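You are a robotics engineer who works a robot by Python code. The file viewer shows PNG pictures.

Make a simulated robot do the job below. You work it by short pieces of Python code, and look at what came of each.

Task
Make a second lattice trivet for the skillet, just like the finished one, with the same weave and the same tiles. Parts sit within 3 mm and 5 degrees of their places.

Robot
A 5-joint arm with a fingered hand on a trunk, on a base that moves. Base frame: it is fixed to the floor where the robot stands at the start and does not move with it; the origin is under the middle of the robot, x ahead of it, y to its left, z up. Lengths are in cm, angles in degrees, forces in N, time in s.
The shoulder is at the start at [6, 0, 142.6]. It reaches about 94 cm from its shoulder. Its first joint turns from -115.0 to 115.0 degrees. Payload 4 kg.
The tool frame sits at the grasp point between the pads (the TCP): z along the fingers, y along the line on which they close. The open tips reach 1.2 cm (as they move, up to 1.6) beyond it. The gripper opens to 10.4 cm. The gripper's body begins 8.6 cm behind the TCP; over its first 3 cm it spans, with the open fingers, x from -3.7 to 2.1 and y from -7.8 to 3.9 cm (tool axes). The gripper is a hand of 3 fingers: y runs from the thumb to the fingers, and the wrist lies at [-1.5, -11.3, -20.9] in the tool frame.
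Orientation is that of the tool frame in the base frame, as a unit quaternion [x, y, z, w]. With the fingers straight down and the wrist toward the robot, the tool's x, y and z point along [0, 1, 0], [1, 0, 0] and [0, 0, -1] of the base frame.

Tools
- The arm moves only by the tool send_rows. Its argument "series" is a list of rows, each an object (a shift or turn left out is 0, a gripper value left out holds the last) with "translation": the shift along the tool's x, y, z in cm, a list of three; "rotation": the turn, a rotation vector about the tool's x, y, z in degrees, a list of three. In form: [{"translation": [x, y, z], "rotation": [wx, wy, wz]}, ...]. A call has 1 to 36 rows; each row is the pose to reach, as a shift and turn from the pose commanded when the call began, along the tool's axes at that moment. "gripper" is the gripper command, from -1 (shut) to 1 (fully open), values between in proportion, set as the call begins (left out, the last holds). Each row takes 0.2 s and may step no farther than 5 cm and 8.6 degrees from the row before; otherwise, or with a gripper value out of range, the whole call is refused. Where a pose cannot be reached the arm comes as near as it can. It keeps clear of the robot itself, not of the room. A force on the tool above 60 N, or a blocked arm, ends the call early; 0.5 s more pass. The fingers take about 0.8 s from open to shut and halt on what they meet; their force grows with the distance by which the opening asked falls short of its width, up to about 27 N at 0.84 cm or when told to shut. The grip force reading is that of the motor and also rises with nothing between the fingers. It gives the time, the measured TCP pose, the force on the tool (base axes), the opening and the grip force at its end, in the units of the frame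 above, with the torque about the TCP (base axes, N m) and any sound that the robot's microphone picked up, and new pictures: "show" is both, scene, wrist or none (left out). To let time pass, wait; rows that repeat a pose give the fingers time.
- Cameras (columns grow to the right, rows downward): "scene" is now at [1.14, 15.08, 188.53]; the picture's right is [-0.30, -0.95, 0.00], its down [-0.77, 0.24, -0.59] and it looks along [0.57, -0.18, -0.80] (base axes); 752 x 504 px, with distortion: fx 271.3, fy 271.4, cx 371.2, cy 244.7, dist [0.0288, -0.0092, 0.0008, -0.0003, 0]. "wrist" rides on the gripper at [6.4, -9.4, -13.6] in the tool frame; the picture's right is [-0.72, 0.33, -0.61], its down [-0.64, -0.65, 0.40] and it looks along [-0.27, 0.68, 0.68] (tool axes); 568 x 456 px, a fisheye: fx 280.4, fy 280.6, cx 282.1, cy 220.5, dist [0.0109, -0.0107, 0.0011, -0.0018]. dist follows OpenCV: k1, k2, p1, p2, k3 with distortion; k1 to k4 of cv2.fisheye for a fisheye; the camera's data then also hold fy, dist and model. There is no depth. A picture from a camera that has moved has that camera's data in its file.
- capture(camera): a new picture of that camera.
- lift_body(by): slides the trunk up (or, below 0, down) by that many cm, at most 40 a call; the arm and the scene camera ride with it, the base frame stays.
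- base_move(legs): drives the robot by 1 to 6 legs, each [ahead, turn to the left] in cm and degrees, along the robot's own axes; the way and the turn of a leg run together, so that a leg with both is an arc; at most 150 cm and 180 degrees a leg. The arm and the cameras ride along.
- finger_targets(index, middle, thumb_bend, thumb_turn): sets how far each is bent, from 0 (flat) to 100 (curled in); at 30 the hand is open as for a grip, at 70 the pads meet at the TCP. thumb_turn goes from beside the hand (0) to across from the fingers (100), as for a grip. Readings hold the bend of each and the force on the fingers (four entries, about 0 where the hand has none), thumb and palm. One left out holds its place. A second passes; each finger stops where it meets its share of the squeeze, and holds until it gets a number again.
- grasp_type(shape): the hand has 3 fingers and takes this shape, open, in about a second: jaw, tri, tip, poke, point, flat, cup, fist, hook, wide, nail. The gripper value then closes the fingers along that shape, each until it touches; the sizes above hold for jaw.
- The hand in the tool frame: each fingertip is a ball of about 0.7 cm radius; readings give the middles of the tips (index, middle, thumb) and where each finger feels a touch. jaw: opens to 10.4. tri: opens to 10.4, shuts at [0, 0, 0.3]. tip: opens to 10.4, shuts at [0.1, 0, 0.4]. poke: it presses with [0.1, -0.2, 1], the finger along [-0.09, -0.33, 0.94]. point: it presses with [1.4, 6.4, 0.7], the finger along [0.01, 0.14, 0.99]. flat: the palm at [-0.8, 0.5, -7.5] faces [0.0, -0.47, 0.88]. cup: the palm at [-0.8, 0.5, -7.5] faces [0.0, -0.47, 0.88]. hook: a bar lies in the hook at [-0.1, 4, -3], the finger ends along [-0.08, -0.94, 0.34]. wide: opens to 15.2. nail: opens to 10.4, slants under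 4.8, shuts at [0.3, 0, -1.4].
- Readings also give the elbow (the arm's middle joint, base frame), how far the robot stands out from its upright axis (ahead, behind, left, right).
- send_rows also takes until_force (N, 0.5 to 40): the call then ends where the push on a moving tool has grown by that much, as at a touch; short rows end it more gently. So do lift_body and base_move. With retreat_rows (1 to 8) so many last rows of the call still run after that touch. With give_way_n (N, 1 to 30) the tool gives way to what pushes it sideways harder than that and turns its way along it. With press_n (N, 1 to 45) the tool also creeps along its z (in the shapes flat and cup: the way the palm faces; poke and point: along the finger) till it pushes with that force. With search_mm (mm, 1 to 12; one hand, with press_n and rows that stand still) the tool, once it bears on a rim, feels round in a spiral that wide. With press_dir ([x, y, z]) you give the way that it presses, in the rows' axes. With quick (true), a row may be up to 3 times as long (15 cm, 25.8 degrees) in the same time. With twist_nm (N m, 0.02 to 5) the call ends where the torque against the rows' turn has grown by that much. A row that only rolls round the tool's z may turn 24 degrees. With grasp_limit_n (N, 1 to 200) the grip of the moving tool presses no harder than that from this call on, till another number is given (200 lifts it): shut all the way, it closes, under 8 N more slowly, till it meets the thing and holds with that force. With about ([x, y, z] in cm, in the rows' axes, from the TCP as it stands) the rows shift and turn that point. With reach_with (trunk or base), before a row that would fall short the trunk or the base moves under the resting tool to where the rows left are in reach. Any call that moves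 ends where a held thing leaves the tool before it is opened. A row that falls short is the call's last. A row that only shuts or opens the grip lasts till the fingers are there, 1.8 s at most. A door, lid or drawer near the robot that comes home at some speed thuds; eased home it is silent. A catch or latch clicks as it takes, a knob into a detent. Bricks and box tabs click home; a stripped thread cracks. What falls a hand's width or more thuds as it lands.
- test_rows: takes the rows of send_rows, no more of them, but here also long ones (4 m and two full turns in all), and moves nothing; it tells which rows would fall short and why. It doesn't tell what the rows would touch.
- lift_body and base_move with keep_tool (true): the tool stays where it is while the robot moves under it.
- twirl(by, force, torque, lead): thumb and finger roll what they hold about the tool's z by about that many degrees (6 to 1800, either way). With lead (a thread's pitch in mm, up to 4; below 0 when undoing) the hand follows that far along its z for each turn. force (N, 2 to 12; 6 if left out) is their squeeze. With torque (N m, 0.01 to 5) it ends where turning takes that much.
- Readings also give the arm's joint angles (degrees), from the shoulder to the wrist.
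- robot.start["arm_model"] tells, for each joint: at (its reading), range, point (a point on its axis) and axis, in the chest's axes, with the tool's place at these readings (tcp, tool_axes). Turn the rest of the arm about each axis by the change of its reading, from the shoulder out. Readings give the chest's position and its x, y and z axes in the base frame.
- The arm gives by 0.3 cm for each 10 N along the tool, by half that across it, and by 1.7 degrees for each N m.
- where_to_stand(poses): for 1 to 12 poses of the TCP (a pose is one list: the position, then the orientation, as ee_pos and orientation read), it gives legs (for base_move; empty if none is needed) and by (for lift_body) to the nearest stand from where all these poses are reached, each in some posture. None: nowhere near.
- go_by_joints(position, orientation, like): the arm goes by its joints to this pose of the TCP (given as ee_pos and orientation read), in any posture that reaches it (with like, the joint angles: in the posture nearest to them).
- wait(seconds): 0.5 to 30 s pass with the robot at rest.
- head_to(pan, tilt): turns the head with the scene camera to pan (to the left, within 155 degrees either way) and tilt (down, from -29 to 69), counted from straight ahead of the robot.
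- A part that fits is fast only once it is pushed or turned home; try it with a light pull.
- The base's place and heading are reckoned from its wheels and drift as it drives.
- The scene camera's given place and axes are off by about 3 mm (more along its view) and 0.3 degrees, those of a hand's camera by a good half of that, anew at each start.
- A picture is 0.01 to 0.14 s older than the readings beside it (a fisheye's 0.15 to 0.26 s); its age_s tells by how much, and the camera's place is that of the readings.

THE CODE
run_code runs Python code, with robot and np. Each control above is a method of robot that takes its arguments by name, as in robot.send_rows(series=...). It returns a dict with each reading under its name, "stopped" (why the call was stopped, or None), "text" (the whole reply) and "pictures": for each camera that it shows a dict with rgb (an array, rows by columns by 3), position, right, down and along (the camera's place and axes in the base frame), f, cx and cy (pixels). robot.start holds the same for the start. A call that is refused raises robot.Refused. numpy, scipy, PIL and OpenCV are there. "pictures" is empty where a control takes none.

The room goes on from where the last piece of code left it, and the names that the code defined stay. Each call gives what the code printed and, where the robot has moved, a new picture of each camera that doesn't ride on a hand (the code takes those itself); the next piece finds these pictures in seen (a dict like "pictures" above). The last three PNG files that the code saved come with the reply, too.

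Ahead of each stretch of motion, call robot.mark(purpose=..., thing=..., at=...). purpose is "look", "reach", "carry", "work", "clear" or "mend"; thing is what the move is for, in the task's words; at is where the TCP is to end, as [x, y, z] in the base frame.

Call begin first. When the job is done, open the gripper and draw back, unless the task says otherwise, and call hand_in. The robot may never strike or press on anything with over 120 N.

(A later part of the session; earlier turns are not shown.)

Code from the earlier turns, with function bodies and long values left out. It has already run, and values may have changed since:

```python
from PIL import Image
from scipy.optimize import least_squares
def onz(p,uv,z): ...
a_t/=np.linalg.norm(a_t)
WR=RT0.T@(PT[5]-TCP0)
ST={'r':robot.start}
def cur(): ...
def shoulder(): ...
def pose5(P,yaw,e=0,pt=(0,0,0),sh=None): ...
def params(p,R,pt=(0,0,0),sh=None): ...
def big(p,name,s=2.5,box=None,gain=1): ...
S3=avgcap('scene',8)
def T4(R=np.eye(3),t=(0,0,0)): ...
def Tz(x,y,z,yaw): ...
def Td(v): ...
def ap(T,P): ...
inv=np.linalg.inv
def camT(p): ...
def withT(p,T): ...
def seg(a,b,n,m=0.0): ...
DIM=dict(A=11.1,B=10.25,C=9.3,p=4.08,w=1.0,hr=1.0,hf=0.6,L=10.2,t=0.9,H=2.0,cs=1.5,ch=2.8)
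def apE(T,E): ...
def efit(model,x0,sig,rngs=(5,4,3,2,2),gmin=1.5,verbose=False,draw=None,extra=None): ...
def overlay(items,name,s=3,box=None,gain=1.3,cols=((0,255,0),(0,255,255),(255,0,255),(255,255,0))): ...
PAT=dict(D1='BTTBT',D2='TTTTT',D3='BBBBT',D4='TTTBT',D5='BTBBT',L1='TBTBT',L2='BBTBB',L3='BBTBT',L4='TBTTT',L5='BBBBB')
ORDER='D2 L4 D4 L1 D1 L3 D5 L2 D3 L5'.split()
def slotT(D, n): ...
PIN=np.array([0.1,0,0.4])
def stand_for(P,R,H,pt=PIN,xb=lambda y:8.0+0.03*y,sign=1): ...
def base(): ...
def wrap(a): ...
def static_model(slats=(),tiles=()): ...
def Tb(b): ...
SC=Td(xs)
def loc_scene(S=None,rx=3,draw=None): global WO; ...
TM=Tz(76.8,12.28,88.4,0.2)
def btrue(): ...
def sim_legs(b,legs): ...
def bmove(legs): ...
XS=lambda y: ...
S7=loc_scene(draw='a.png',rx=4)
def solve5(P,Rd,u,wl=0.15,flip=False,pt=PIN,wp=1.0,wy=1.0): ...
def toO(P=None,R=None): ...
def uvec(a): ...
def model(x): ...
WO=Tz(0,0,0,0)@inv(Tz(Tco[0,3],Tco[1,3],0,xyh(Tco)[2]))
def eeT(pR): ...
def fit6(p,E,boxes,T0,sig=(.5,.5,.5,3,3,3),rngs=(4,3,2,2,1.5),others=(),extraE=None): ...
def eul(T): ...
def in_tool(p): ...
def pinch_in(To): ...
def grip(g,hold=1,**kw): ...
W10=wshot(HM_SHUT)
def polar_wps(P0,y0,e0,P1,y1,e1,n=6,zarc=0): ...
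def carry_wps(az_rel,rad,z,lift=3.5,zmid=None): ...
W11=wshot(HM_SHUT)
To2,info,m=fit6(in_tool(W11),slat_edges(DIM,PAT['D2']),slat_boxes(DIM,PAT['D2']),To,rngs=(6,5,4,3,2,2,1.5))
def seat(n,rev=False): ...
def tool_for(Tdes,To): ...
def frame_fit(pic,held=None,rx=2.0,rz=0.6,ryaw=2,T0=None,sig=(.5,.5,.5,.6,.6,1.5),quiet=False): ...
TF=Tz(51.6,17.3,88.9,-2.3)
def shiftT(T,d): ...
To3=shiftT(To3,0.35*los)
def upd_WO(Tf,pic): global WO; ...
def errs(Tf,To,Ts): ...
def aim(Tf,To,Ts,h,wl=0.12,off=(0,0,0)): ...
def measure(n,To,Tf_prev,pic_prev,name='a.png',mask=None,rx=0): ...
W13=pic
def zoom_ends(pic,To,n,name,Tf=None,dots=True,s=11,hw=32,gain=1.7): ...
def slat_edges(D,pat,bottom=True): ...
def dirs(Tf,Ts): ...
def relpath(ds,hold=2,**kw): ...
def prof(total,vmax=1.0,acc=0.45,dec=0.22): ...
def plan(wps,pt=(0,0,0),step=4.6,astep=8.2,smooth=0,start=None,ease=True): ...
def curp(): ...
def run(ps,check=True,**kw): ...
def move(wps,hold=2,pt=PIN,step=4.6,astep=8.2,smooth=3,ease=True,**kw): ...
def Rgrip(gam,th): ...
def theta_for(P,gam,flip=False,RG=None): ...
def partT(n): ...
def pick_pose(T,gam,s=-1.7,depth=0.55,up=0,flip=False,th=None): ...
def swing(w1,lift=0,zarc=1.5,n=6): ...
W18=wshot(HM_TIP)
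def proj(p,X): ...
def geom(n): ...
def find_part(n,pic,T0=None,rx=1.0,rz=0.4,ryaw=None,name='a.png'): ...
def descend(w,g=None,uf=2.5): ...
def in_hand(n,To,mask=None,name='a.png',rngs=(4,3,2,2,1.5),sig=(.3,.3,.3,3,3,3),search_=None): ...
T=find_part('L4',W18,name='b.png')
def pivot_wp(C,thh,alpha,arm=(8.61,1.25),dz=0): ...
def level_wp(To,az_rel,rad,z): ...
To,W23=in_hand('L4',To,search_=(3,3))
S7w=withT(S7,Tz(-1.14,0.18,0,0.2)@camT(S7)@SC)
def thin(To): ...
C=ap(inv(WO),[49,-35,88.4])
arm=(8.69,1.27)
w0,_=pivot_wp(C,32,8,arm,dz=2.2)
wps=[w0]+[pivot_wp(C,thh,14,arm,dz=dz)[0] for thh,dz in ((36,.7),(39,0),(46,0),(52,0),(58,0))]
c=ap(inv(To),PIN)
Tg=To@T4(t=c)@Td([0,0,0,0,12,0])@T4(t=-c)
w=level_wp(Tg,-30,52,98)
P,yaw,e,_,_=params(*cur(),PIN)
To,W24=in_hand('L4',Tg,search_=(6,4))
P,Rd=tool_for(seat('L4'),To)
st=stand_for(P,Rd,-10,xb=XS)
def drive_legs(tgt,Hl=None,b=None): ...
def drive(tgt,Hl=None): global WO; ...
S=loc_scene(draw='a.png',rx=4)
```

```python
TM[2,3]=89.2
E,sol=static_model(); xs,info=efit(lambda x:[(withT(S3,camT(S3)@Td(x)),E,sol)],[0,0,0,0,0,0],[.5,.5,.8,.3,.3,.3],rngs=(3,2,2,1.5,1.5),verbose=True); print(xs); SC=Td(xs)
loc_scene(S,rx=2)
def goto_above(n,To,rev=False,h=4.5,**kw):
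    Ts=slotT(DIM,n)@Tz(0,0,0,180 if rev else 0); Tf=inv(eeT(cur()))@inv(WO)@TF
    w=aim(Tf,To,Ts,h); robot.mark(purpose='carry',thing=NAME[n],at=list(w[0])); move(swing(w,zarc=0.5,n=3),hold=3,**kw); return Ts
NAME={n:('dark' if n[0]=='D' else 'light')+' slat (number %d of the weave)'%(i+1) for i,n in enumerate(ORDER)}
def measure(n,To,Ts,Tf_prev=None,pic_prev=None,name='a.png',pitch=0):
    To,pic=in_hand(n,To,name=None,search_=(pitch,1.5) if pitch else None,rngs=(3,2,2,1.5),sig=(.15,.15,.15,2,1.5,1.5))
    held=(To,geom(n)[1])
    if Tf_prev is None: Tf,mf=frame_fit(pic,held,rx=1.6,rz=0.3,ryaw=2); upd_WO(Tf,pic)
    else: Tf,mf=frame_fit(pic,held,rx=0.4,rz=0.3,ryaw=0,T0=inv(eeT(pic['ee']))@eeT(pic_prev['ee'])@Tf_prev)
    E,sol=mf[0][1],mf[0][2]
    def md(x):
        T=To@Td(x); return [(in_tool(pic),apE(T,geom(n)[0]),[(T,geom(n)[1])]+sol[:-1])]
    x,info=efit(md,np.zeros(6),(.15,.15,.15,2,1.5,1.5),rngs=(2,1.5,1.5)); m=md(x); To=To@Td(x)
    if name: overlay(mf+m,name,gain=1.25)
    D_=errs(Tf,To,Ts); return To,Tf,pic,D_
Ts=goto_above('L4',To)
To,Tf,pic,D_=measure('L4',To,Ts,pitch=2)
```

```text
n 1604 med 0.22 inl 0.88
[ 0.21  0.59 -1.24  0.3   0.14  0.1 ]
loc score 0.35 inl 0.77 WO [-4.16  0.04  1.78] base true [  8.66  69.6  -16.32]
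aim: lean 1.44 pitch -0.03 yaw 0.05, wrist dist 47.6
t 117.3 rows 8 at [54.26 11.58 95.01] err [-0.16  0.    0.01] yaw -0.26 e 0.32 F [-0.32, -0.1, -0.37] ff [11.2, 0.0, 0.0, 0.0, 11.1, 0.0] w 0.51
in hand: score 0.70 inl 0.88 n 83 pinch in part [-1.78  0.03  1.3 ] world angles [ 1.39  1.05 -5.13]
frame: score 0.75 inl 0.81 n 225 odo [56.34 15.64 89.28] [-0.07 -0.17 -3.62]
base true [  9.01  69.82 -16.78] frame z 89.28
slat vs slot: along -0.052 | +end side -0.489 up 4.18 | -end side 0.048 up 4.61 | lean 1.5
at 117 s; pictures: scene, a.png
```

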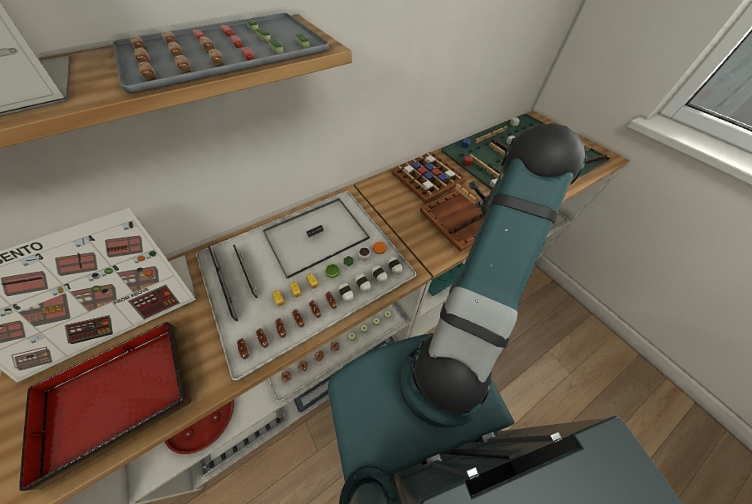

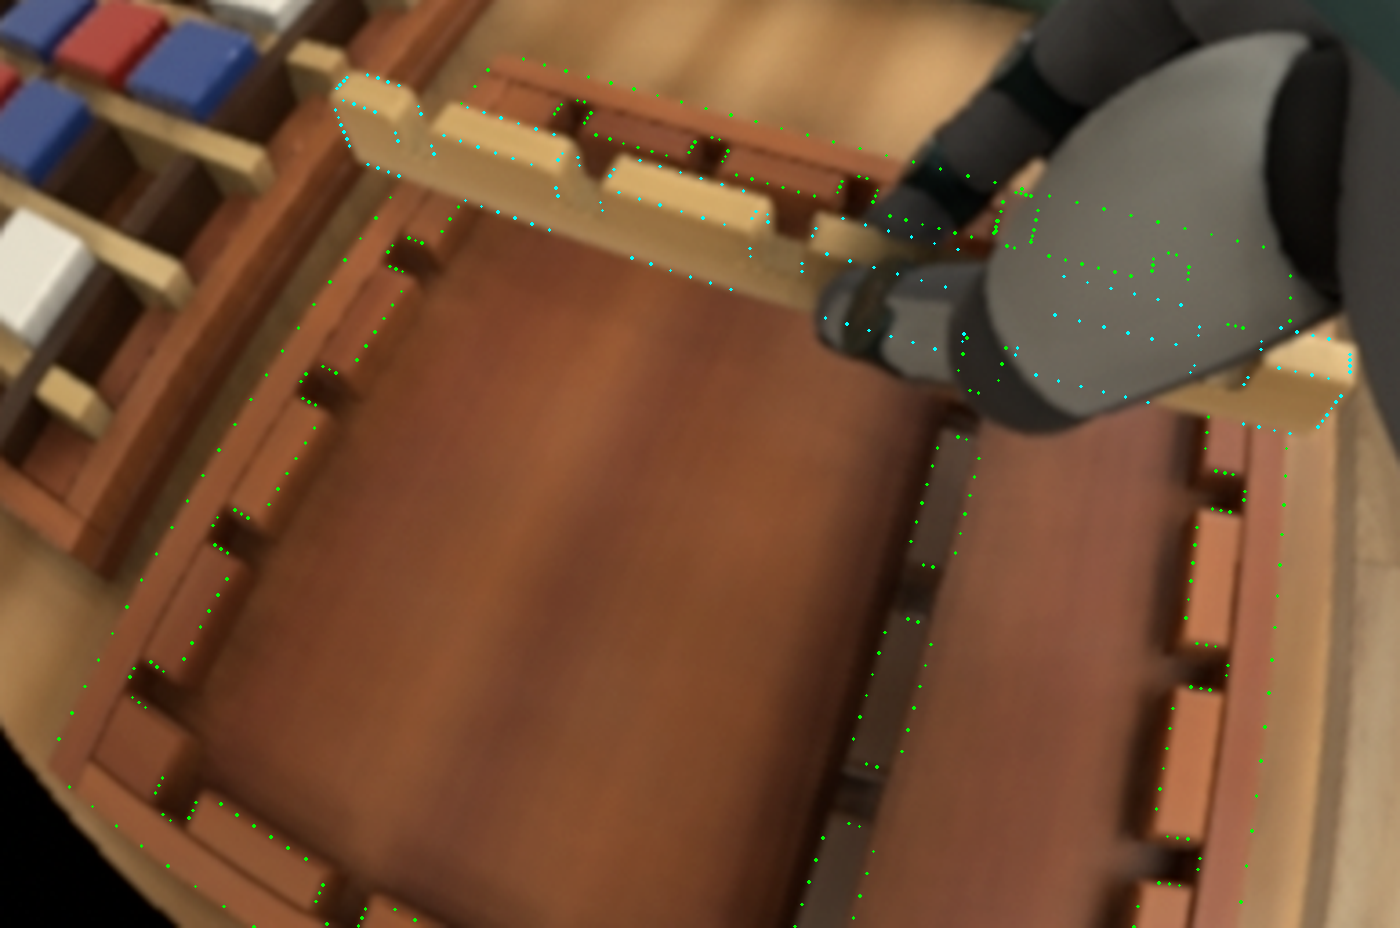

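```python
W25=pic
zoom_ends(pic,To,'L4','a.png',Tf,gain=1.4); zoom_ends(pic,To,'L4','b.png',Tf,dots=False,gain=1.4)
a=np.hstack([np.array(big(q,'c.png',4,(130,200,400,350),1.3)) for q in (W24,)]); b=np.array(big(W25,'c.png',4,(130,200,400,350),1.3)); Image.fromarray(np.vstack([a,b])).save('c.png')
print(ST['r']['fingertips'],ST['r']['touch'])
```

```text
[[0.15, 0.8, 0.29], [-0.92, -0.17, -5.85], [0.07, -0.92, 0.27]] [[0.09, 0.34, 0.37], None, [0.11, -0.29, 0.27]]
at 117 s; pictures: a.png, b.png, c.png
```

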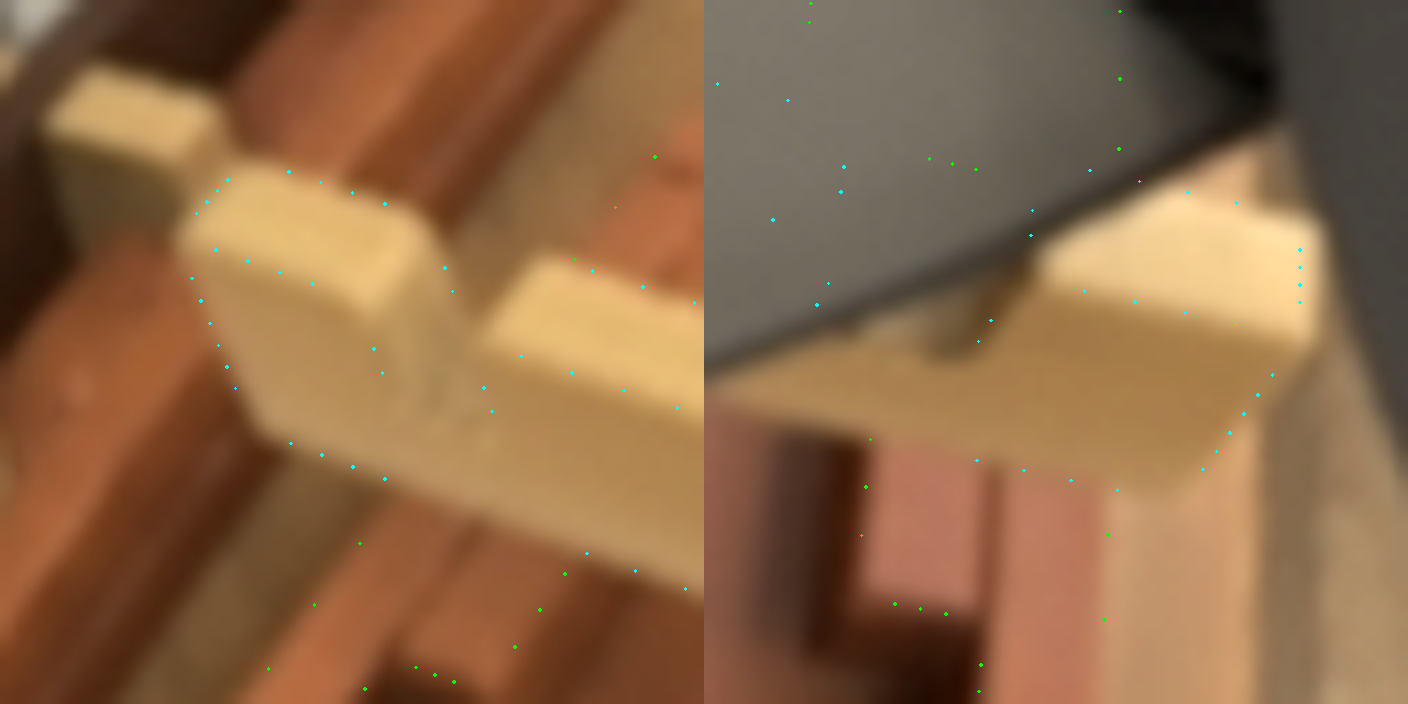

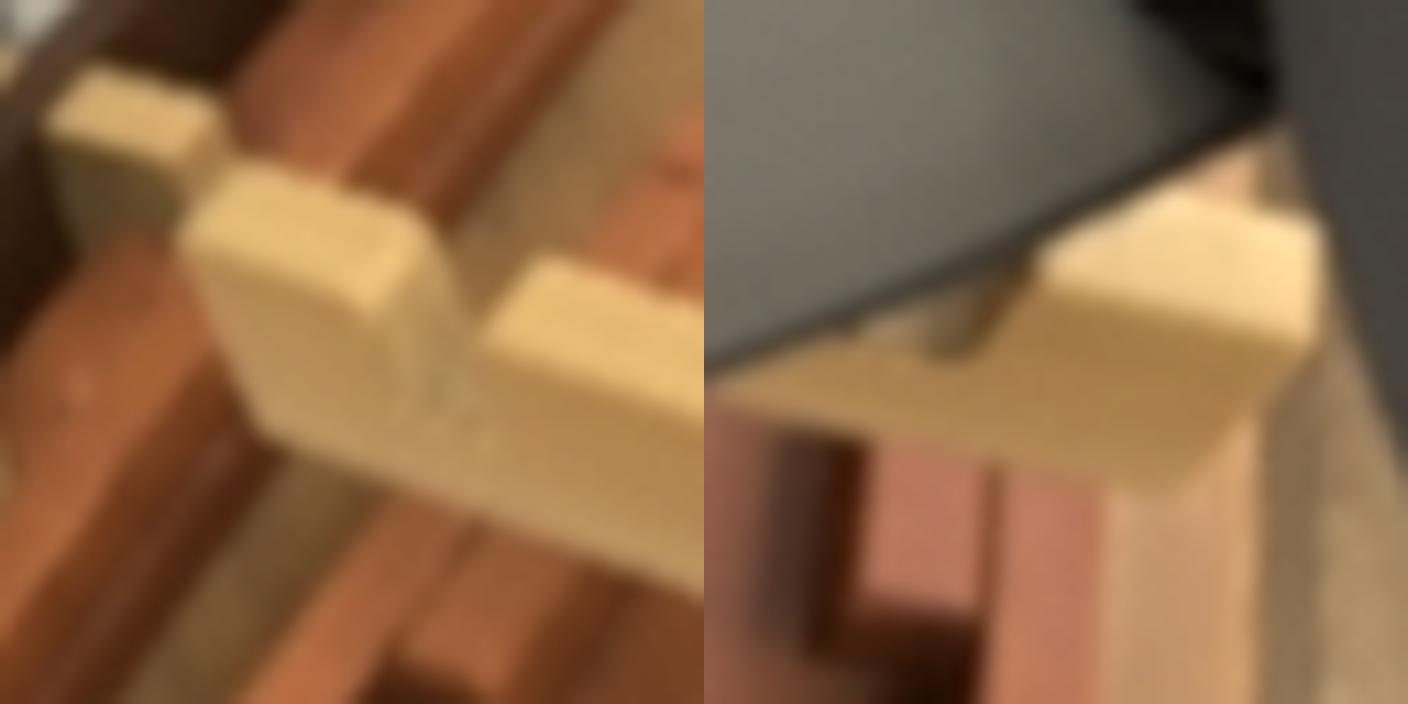

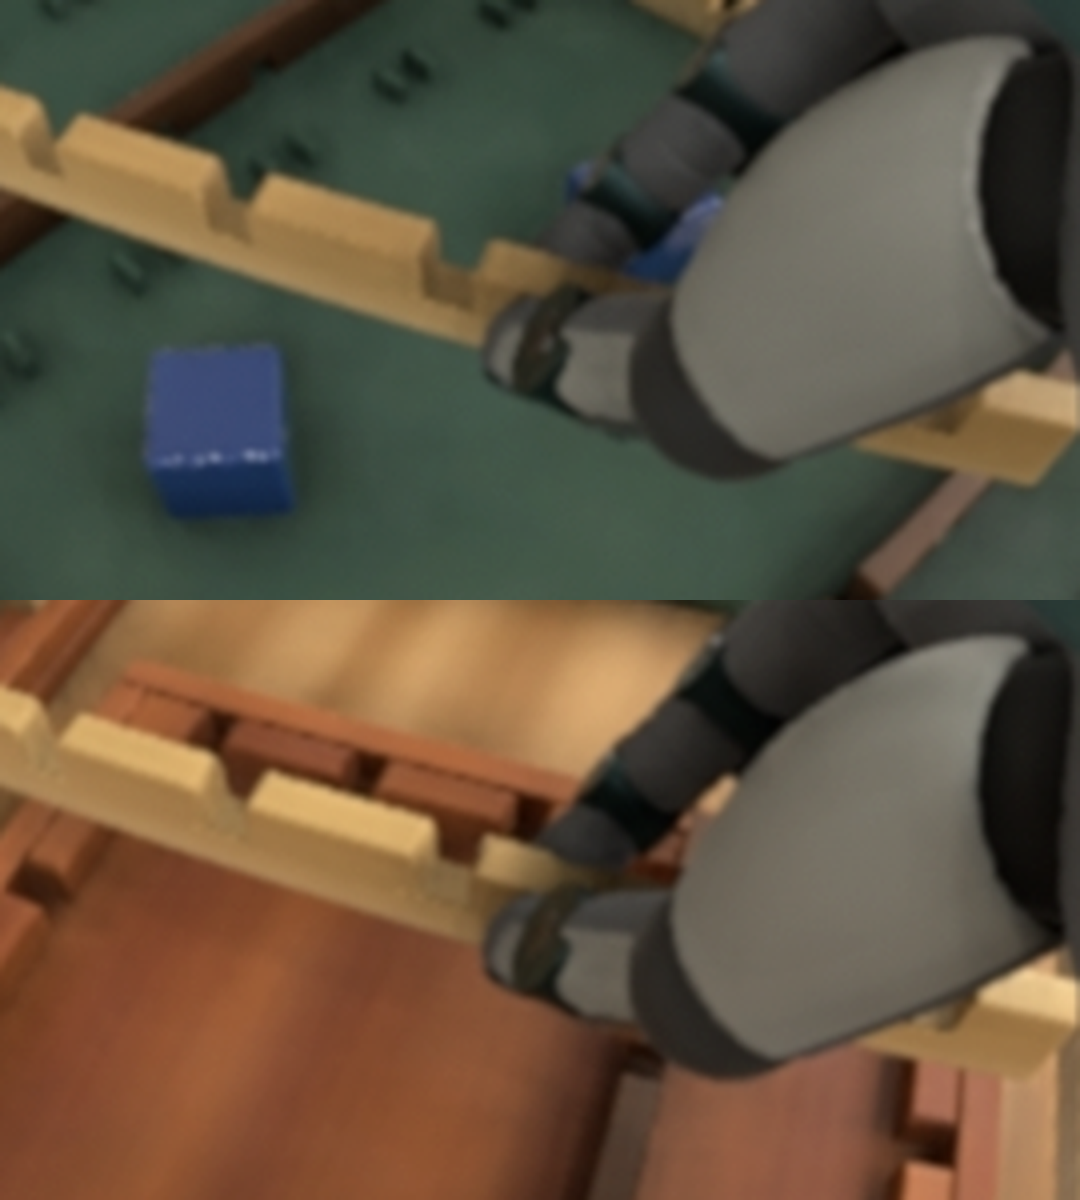

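```python
def slat_boxes(D,pat):
    L,t,H,p,w=[D[k] for k in 'L t H p w'.split()]; w=w+0.22
    xs=[-L]+[v for i in range(5) for v in ((i-2)*p-w/2,(i-2)*p+w/2)]+[L]; bs=[]
    for j in range(11):
        z0,z1=0,H
        if j%2: z0,z1=(0,H/2-.1) if pat[j//2]=='T' else (H/2+.1,H)
        bs.append(((xs[j]-(.03 if j%2 else 0),-t/2,z0),(xs[j+1]+(.03 if j%2 else 0),t/2,z1)))
    return bs
DIM['wt']=0.56; DIM['wn']=0.49
def slat_edges(D,pat,bottom=True):
    L,t,H,p,w=[D[k] for k in 'L t H p w'.split()]; wt=D.get('wt',.56); wn=D.get('wn',.49)
    xs=[-L]+[v for i in range(5) for v in ((i-2)*p-wn,(i-2)*p+wn)]+[L]; E=[]
    for s in (-1,1):
        for j in range(0,11,2):
            n=4 if j in (0,10) else 6
            E.append(seg((xs[j],s*t/2,H),(xs[j+1],s*t/2,H),n,.25))
            if bottom: E.append(seg((xs[j],s*t/2,0),(xs[j+1],s*t/2,0),n,.25))
        E.append(seg((s*L,-t/2,H),(s*L,t/2,H),5,.18))
        if bottom:
            for u in (-1,1): E.append(seg((s*L,u*t/2,0),(s*L,u*t/2,H),8,.3))
        for i in range(5):
            x=(i-2)*p
            if pat[i]=='T': E.append(seg((x+s*wt,-t/2,H-.03),(x+s*wt,t/2,H-.03),4,.18))
            if bottom:
                z0,z1=(H/2,H-.3) if pat[i]=='T' else (.3,H/2)
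                for u in (-1,1): E.append(seg((x+s*wn,u*t/2,z0),(x+s*wn,u*t/2,z1),3,.05))
    return np.vstack(E)
# refine the slat's sizes on close pictures
data=[]
for q,n,T0 in [(W24,'L4',To),(W23,'L4',To@T4(t=ap(inv(To),PIN))@Td([0,0,0,0,-11.5,0])@T4(t=-ap(inv(To),PIN))),(W10,'D2',To2),(W11,'D2',To2),(W13,'D2',To3),(W18,'L4',None)]:
    if T0 is None: T0=inv(eeT(q['ee']))@T
    else:
        c=ap(inv(T0),PIN); T0=T0@T4(t=[c[0]-(-1.6 if n=='L4' else -1.8),c[1],0])
    T1,info,m=fit6(in_tool(q),*geom(n),T0,rngs=(6,5,4,3,2,2,1.5)); print(n,'%.2f'%info['inl'],pinch_in(T1)); data.append((q,n,T1))
kk=['t','H','L','wt','wn']
def model(x):
    D=dict(DIM); D.update(zip(kk,x[:5])); o=[]
    for i,(q,n,T1) in enumerate(data):
        T_=T1@Td(x[5+6*i:11+6*i]); o.append((in_tool(q),apE(T_,slat_edges(D,PAT[n])),[(T_,slat_boxes(D,PAT[n]))]))
    return o
x,info=efit(model,np.r_[[DIM[k] for k in kk],np.zeros(36)],np.r_[[.1]*5,np.tile([.3,.3,.3,2,2,2],6)],rngs=(2,2,1.5,1.5),verbose=True); print(dict(zip(kk,x[:5].round(3).tolist())),info['sd'][:5])
```

```text
L4 0.88 [-1.57 -0.03  1.3 ]
L4 0.89 [-1.56  0.02  1.29]
D2 0.75 [-1.7   0.02  1.38]
D2 0.81 [-1.82 -0.1   1.29]
D2 0.87 [-1.87 -0.03  1.33]
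L4 0.89 [-1.63 -0.48  5.75]
n 778 med 0.15 inl 0.90
{'t': 0.84, 'H': 1.973, 'L': 10.265, 'wt': 0.472, 'wn': 0.43} [0.01 0.03 0.02 0.01 0.01]
at 117 s; pictures: none, as the robot has not moved
```

```python
DIM.update(t=0.84,H=1.96,L=10.26,wt=0.49,wn=0.45,hr=1.1,hf=0.7); TF[2,3]=89.15; TM[2,3]=89.15
Tf=Tf@Tz(0,0,-0.1,0)
To,Tf,pic,D_=measure('L4',data[0][2],Ts,Tf,W25)
w=aim(Tf,To,Ts,2.45)
robot.mark(purpose='carry',thing=NAME['L4'],at=list(w[0]))
r=move([w],hold=4,step=0.8,astep=2)
To,Tf,pic,D_=measure('L4',To,Ts,Tf,pic); zoom_ends(pic,To,'L4','b.png',Tf,gain=1.3)
```

```text
in hand: score 0.68 inl 0.90 n 109 pinch in part [-1.7  -0.01  1.3 ] world angles [ 0.24  0.94 -5.05]
frame: score 0.75 inl 0.80 n 234 odo [56.35 15.64 89.18] [-0.08 -0.11 -3.64]
slat vs slot: along -0.139 | +end side -0.464 up 4.31 | -end side 0.049 up 4.69 | lean 0.2
aim: lean -3.71 pitch 0.09 yaw -0.14, wrist dist 46.9
t 119.4 rows 6 at [54.63 11.64 92.84] err [ 0.24 -0.19 -0.09] yaw 0.04 e -0.44 F [-0.34, -0.05, -0.45] ff [11.6, 0.1, 0.0, 0.0, 11.6, 0.0] w 0.38
in hand: score 0.20 inl 0.66 n 53 pinch in part [-1.77  0.02  1.32] world angles [-3.16  0.71 -5.05]
frame: score 0.71 inl 0.79 n 228 odo [56.42 15.54 89.09] [ 0.03  0.03 -3.58]
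slat vs slot: along 0.231 | +end side -0.483 up 2.25 | -end side 0.098 up 2.49 | lean -3.8
at 119 s; pictures: scene, a.png, b.png
```

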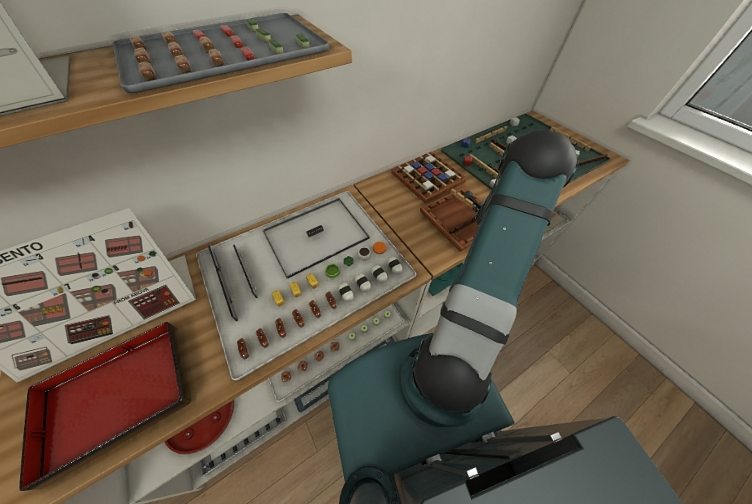

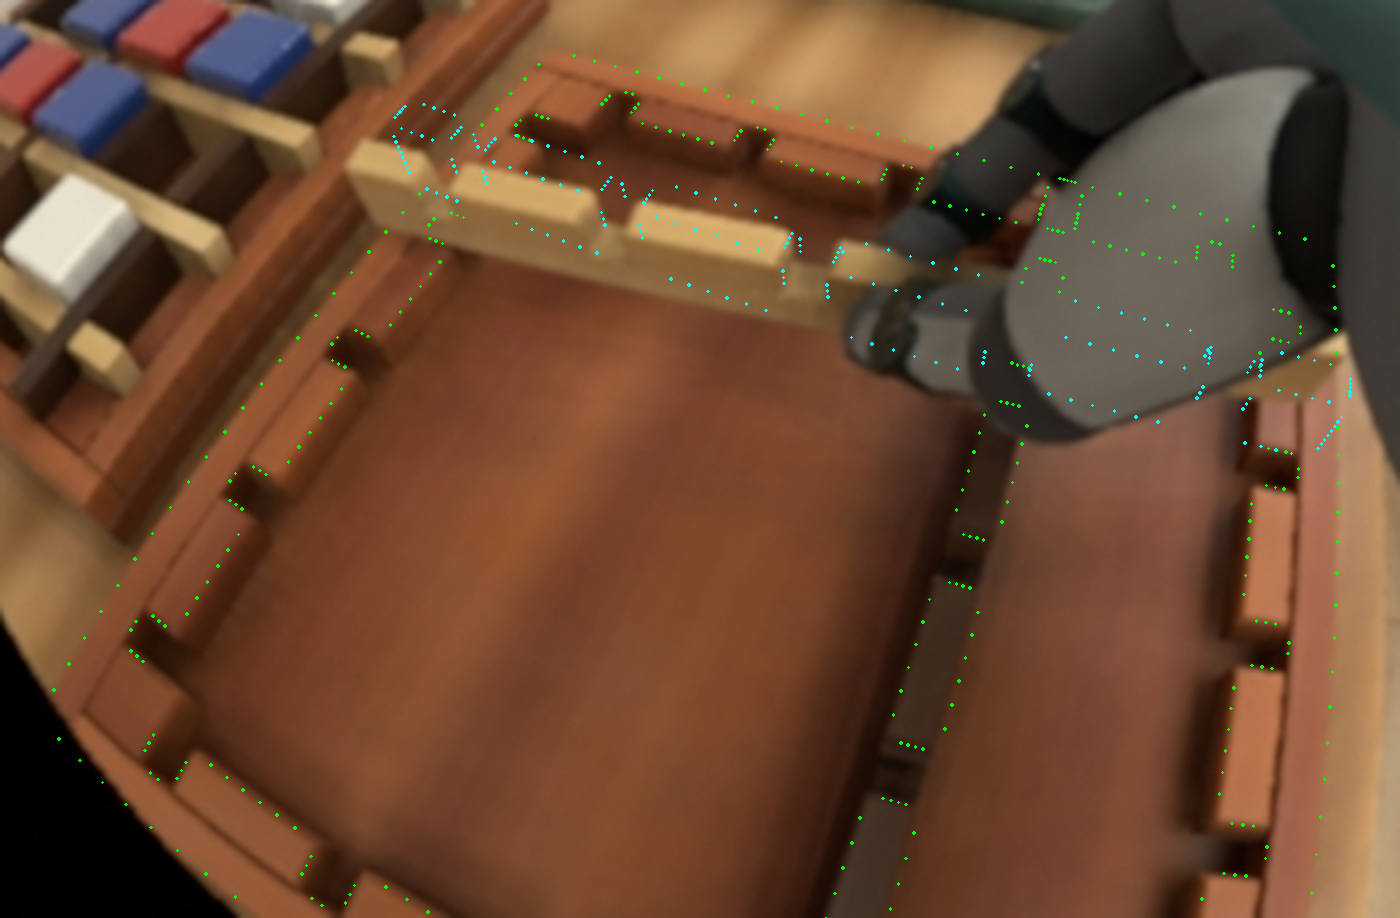

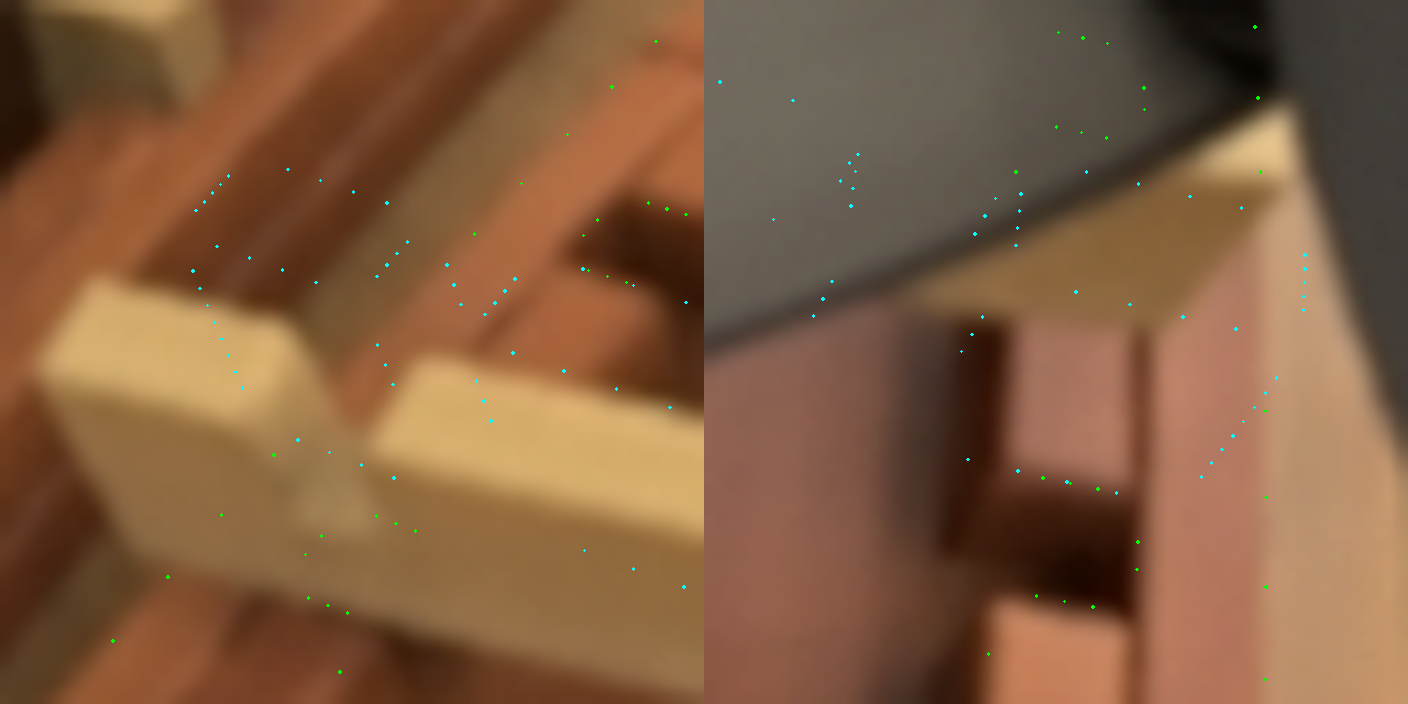

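```python
print(ST['r']['text'])
To,pic2=in_hand('L4',To,search_=(6,12),name='a.png'); print(thin(To),-To[:3,1]); errs(Tf,To,Ts)
Image.fromarray(np.vstack([np.array(big(q,'c.png',7,(220,220,380,320),2.0)) for q in (W25,pic2)])).save('c.png')
```

```text
t: 119.4
ee_pos: [54.32, 11.71, 93.1]
orientation: [0.948, -0.046, 0.307, 0.072]
ft_force: [-1.2, 0.1, -0.1]
mean force: [-0.34, -0.05, -0.45]
ft_torque: [0.0, 0.0, -0.03]
grip_width: 0.38
grasp_force: 14.5
shape: tip
bend: [69.0, 100.0, 69.0, 100.0]
finger forces: [11.6, 0.1, 0.0, 0.0, 11.6, 0.0]
fingertips: [[0.31, 0.8, 0.48], [-0.92, -0.17, -5.85], [0.05, -0.84, 0.34]]
touch: [[0.38, 0.45, 0.43], -, [0.22, -0.36, 0.3]]
joint angles: [44.0, 47.0, 0.0, 107.5, 0.0, -29.5, 46.2]
elbow: [33.78, 43.06, 138.34]
joints allow a turn about the tool's z of: [0.0, 0.0]
trunk travel left (down, up): [-69.1, 29.9]
robot x, y, heading: [14.97, 69.13, -18.1]
stands out: [56.6, 28.6, 32.6, 47.0]
chest position: [15.05, 69.03, 117.71]
chest axes: [[0.9506, -0.3106, 0.0], [0.3106, 0.9506, 0.0001], [0.0, -0.0001, 1.0]]
head pan, tilt: [-17.4, 53.5]
stops so far: 2
in hand: score 0.77 inl 0.89 n 111 pinch in part [-1.81  0.14  1.35] world angles [-6.77 -0.14  3.16]
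34.97962197841918 [0.16 0.98 0.1 ]
slat vs slot: along 0.293 | +end side 1.124 up 2.46 | -end side -1.284 up 2.40 | lean -6.8
at 119 s; pictures: a.png, c.png
```

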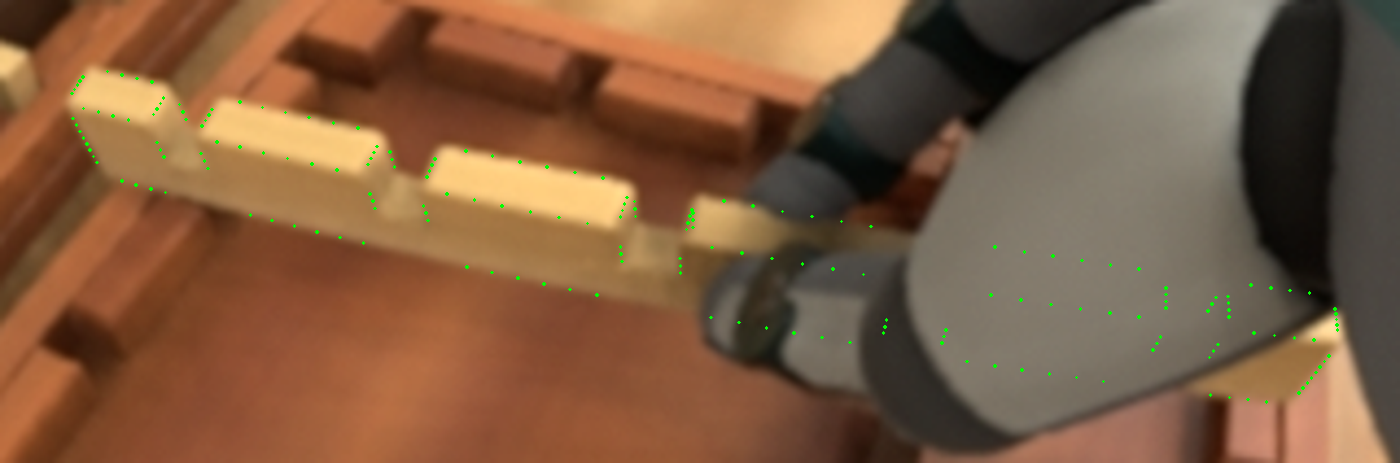

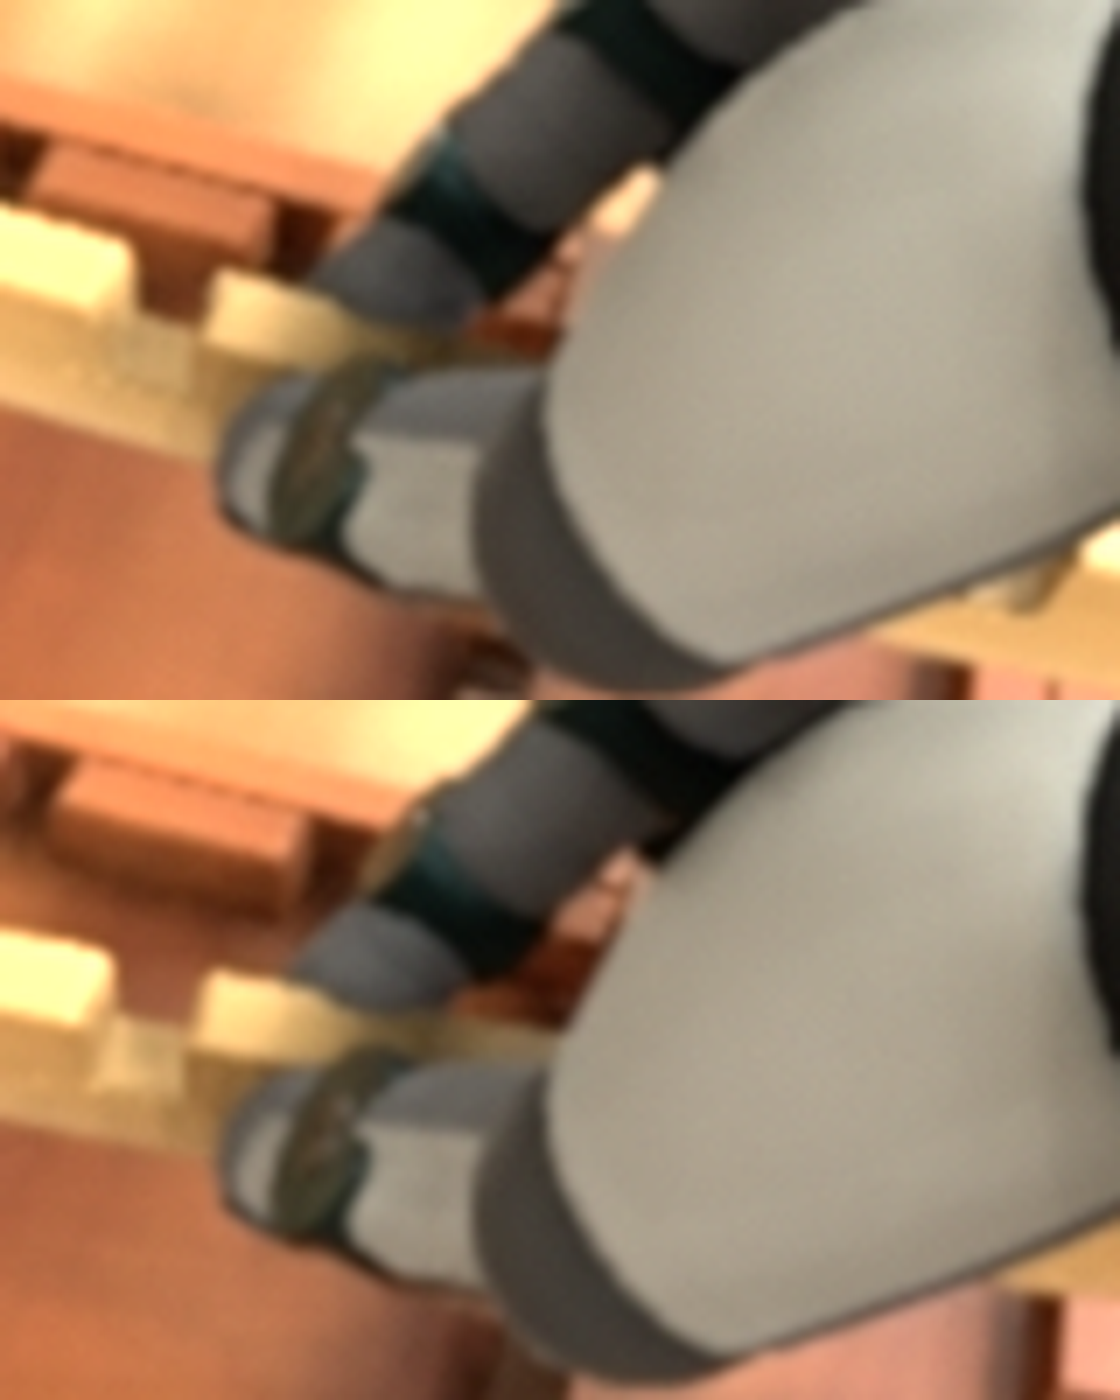

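```python
pic=pic2
w=aim(Tf,To,Ts,4.2,wl=30)
Td_=eeT(cur())@Tf@Ts@Tz(0,0,4.2,0); Tt=Td_@inv(To)
yaw,e,er,d=solve5(Td_[:3,3],Tt[:3,:3],Td_[:3,0],wl=1,wy=0.02,pt=To[:3,3]); print(er); p_,R_=pose5(Td_[:3,3],yaw,e,To[:3,3]); w=(p_+R_@PIN,yaw,e)
robot.mark(purpose='mend',thing=NAME['L4'],at=list(w[0]))
r=move([w],hold=4,step=0.8,astep=2)
To,Tf,pic,D_=measure('L4',To,Ts,Tf,pic,pitch=2); print(-To[:3,1],r['fingertips'])
```

```text
aim: lean 0.00 pitch -2.19 yaw 2.87, wrist dist 47.7
[ 0.   -0.    4.58]
t 121.9 rows 7 at [54.29 11.85 94.71] err [-0.07  0.2   0.07] yaw 0.07 e 0.31 F [-0.11, 0.0, -0.51] ff [12.4, 0.1, 0.1, 0.1, 12.4, 0.1] w 0.55
in hand: score 0.74 inl 0.91 n 114 pinch in part [-1.86  0.14  1.28] world angles [ 4.15 -0.76 -2.97]
frame: score 0.75 inl 0.83 n 243 odo [56.42 15.6  89.2 ] [-0.08  0.04 -3.65]
slat vs slot: along -0.004 | +end side 0.234 up 4.36 | -end side 0.004 up 4.10 | lean 4.9
[0.05 0.99 0.14] [[0.31, 0.8, 0.48], [-0.92, -0.17, -5.85], [0.3, -0.78, 0.2]]
at 122 s; pictures: scene, a.png
```

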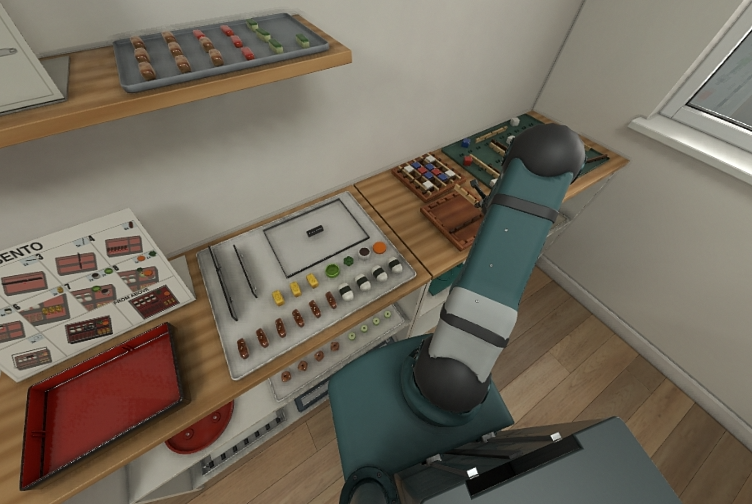

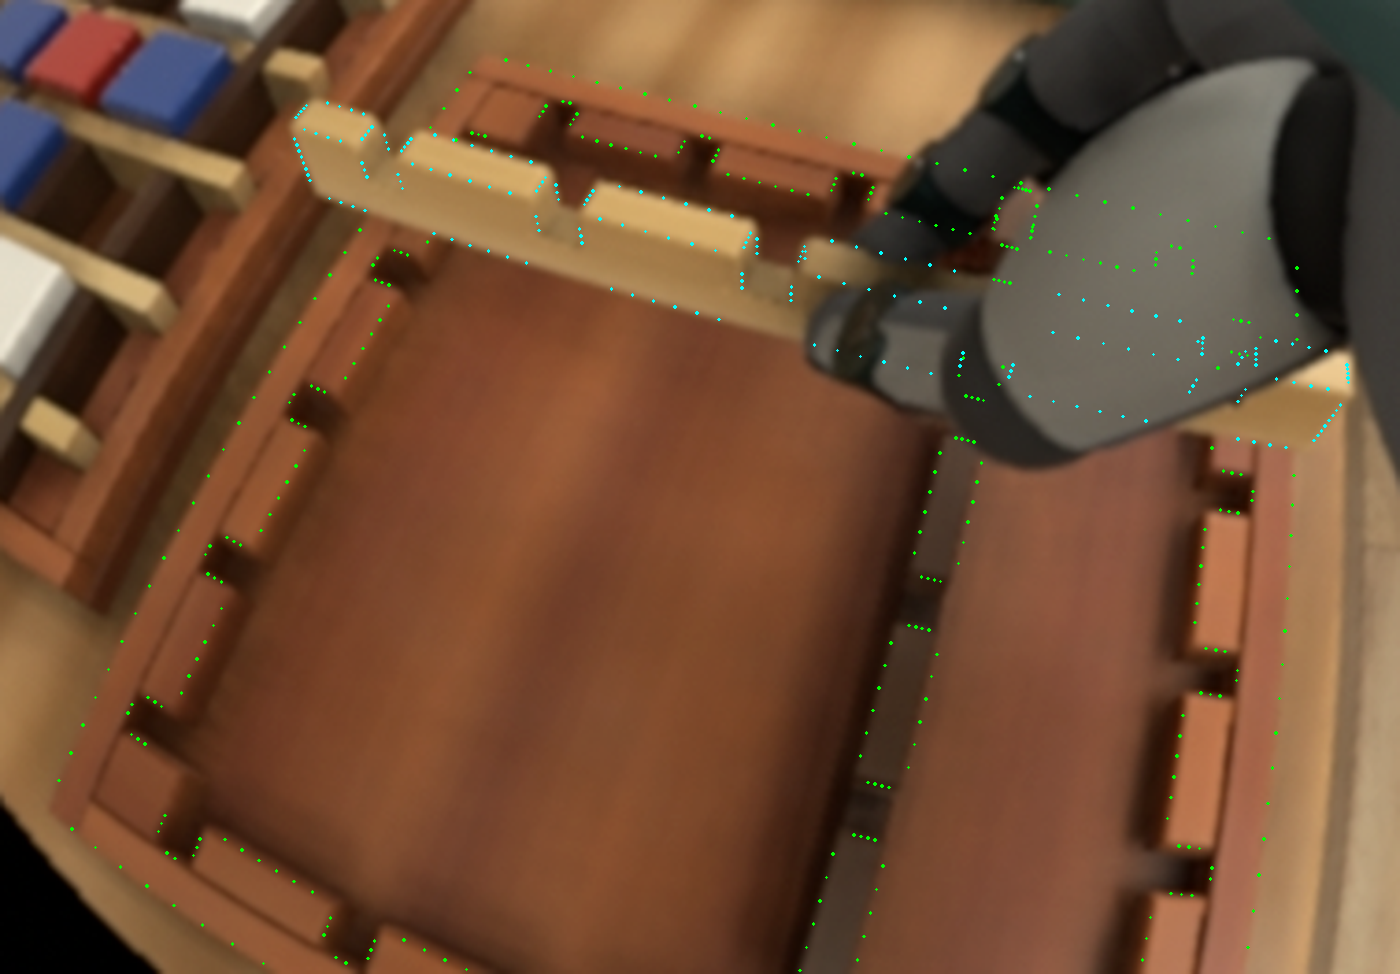

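```python
w=aim(Tf,To,Ts,2.45,wl=0.25,wy=5) if False else None
def aim(Tf,To,Ts,h,wl=0.12,off=(0,0,0),wp=1.0,pitch=0,zref=0.5):
    Td_=eeT(cur())@Tf@Ts@Tz(off[0],off[1],h+zref,off[2])@Td([0,0,0,0,pitch,0]); Tt=Td_@inv(To@Tz(0,0,zref,0)); pt=ap(To,[0,0,zref])
    yaw,e,er,d=solve5(Td_[:3,3],Tt[:3,:3],Td_[:3,0],wl=wl,pt=pt,wp=wp,wy=3); p,R=pose5(Td_[:3,3],yaw,e,pt)
    print('aim: lean %.2f pitch %.2f yaw %.2f, wrist dist %.1f'%(*er,d)); return (p+R@PIN,yaw,e)
def errs(Tf,To,Ts,zref=0.3):
    D_=inv(Ts)@inv(Tf)@To; a=ap(D_,[DIM['L']-.5,0,zref]); b=ap(D_,[-DIM['L']+.5,0,zref])
    print('slat vs slot: along %.3f | +end side %.3f up %.2f | -end side %.3f up %.2f | lean %.1f'%(D_[0,3],a[1],a[2]-zref,b[1],b[2]-zref,eul(D_)[0])); return D_
w=aim(Tf,To,Ts,2.5,wl=0.4)
robot.mark(purpose='carry',thing=NAME['L4'],at=list(w[0]))
r=move([w],hold=3,step=0.8,astep=2)
To,Tf,pic,D_=measure('L4',To,Ts,Tf,pic,pitch=2); print(-To[:3,1],r['fingertips']); zoom_ends(pic,To,'L4','b.png',Tf,gain=1.3)
```

```text
aim: lean 5.62 pitch -1.35 yaw 0.22, wrist dist 48.1
t 123.9 rows 6 at [54.31 11.76 92.93] err [ 0.03 -0.02 -0.03] yaw 0.29 e -0.01 F [0.01, -0.05, -0.1] ff [11.7, 0.0, 0.1, 0.1, 11.8, 0.0] w 0.52
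in hand: score 0.74 inl 0.91 n 116 pinch in part [-1.88  0.13  1.3 ] world angles [ 5.76 -1.25 -3.31]
frame: score 0.74 inl 0.84 n 234 odo [56.29 15.65 89.12] [ 0.08 -0.06 -3.43]
slat vs slot: along 0.156 | +end side 0.010 up 2.75 | -end side -0.032 up 2.34 | lean 5.7
[0.05 0.99 0.14] [[0.31, 0.8, 0.48], [-0.92, -0.17, -5.85], [0.3, -0.78, 0.2]]
at 124 s; pictures: scene, a.png, b.png
```

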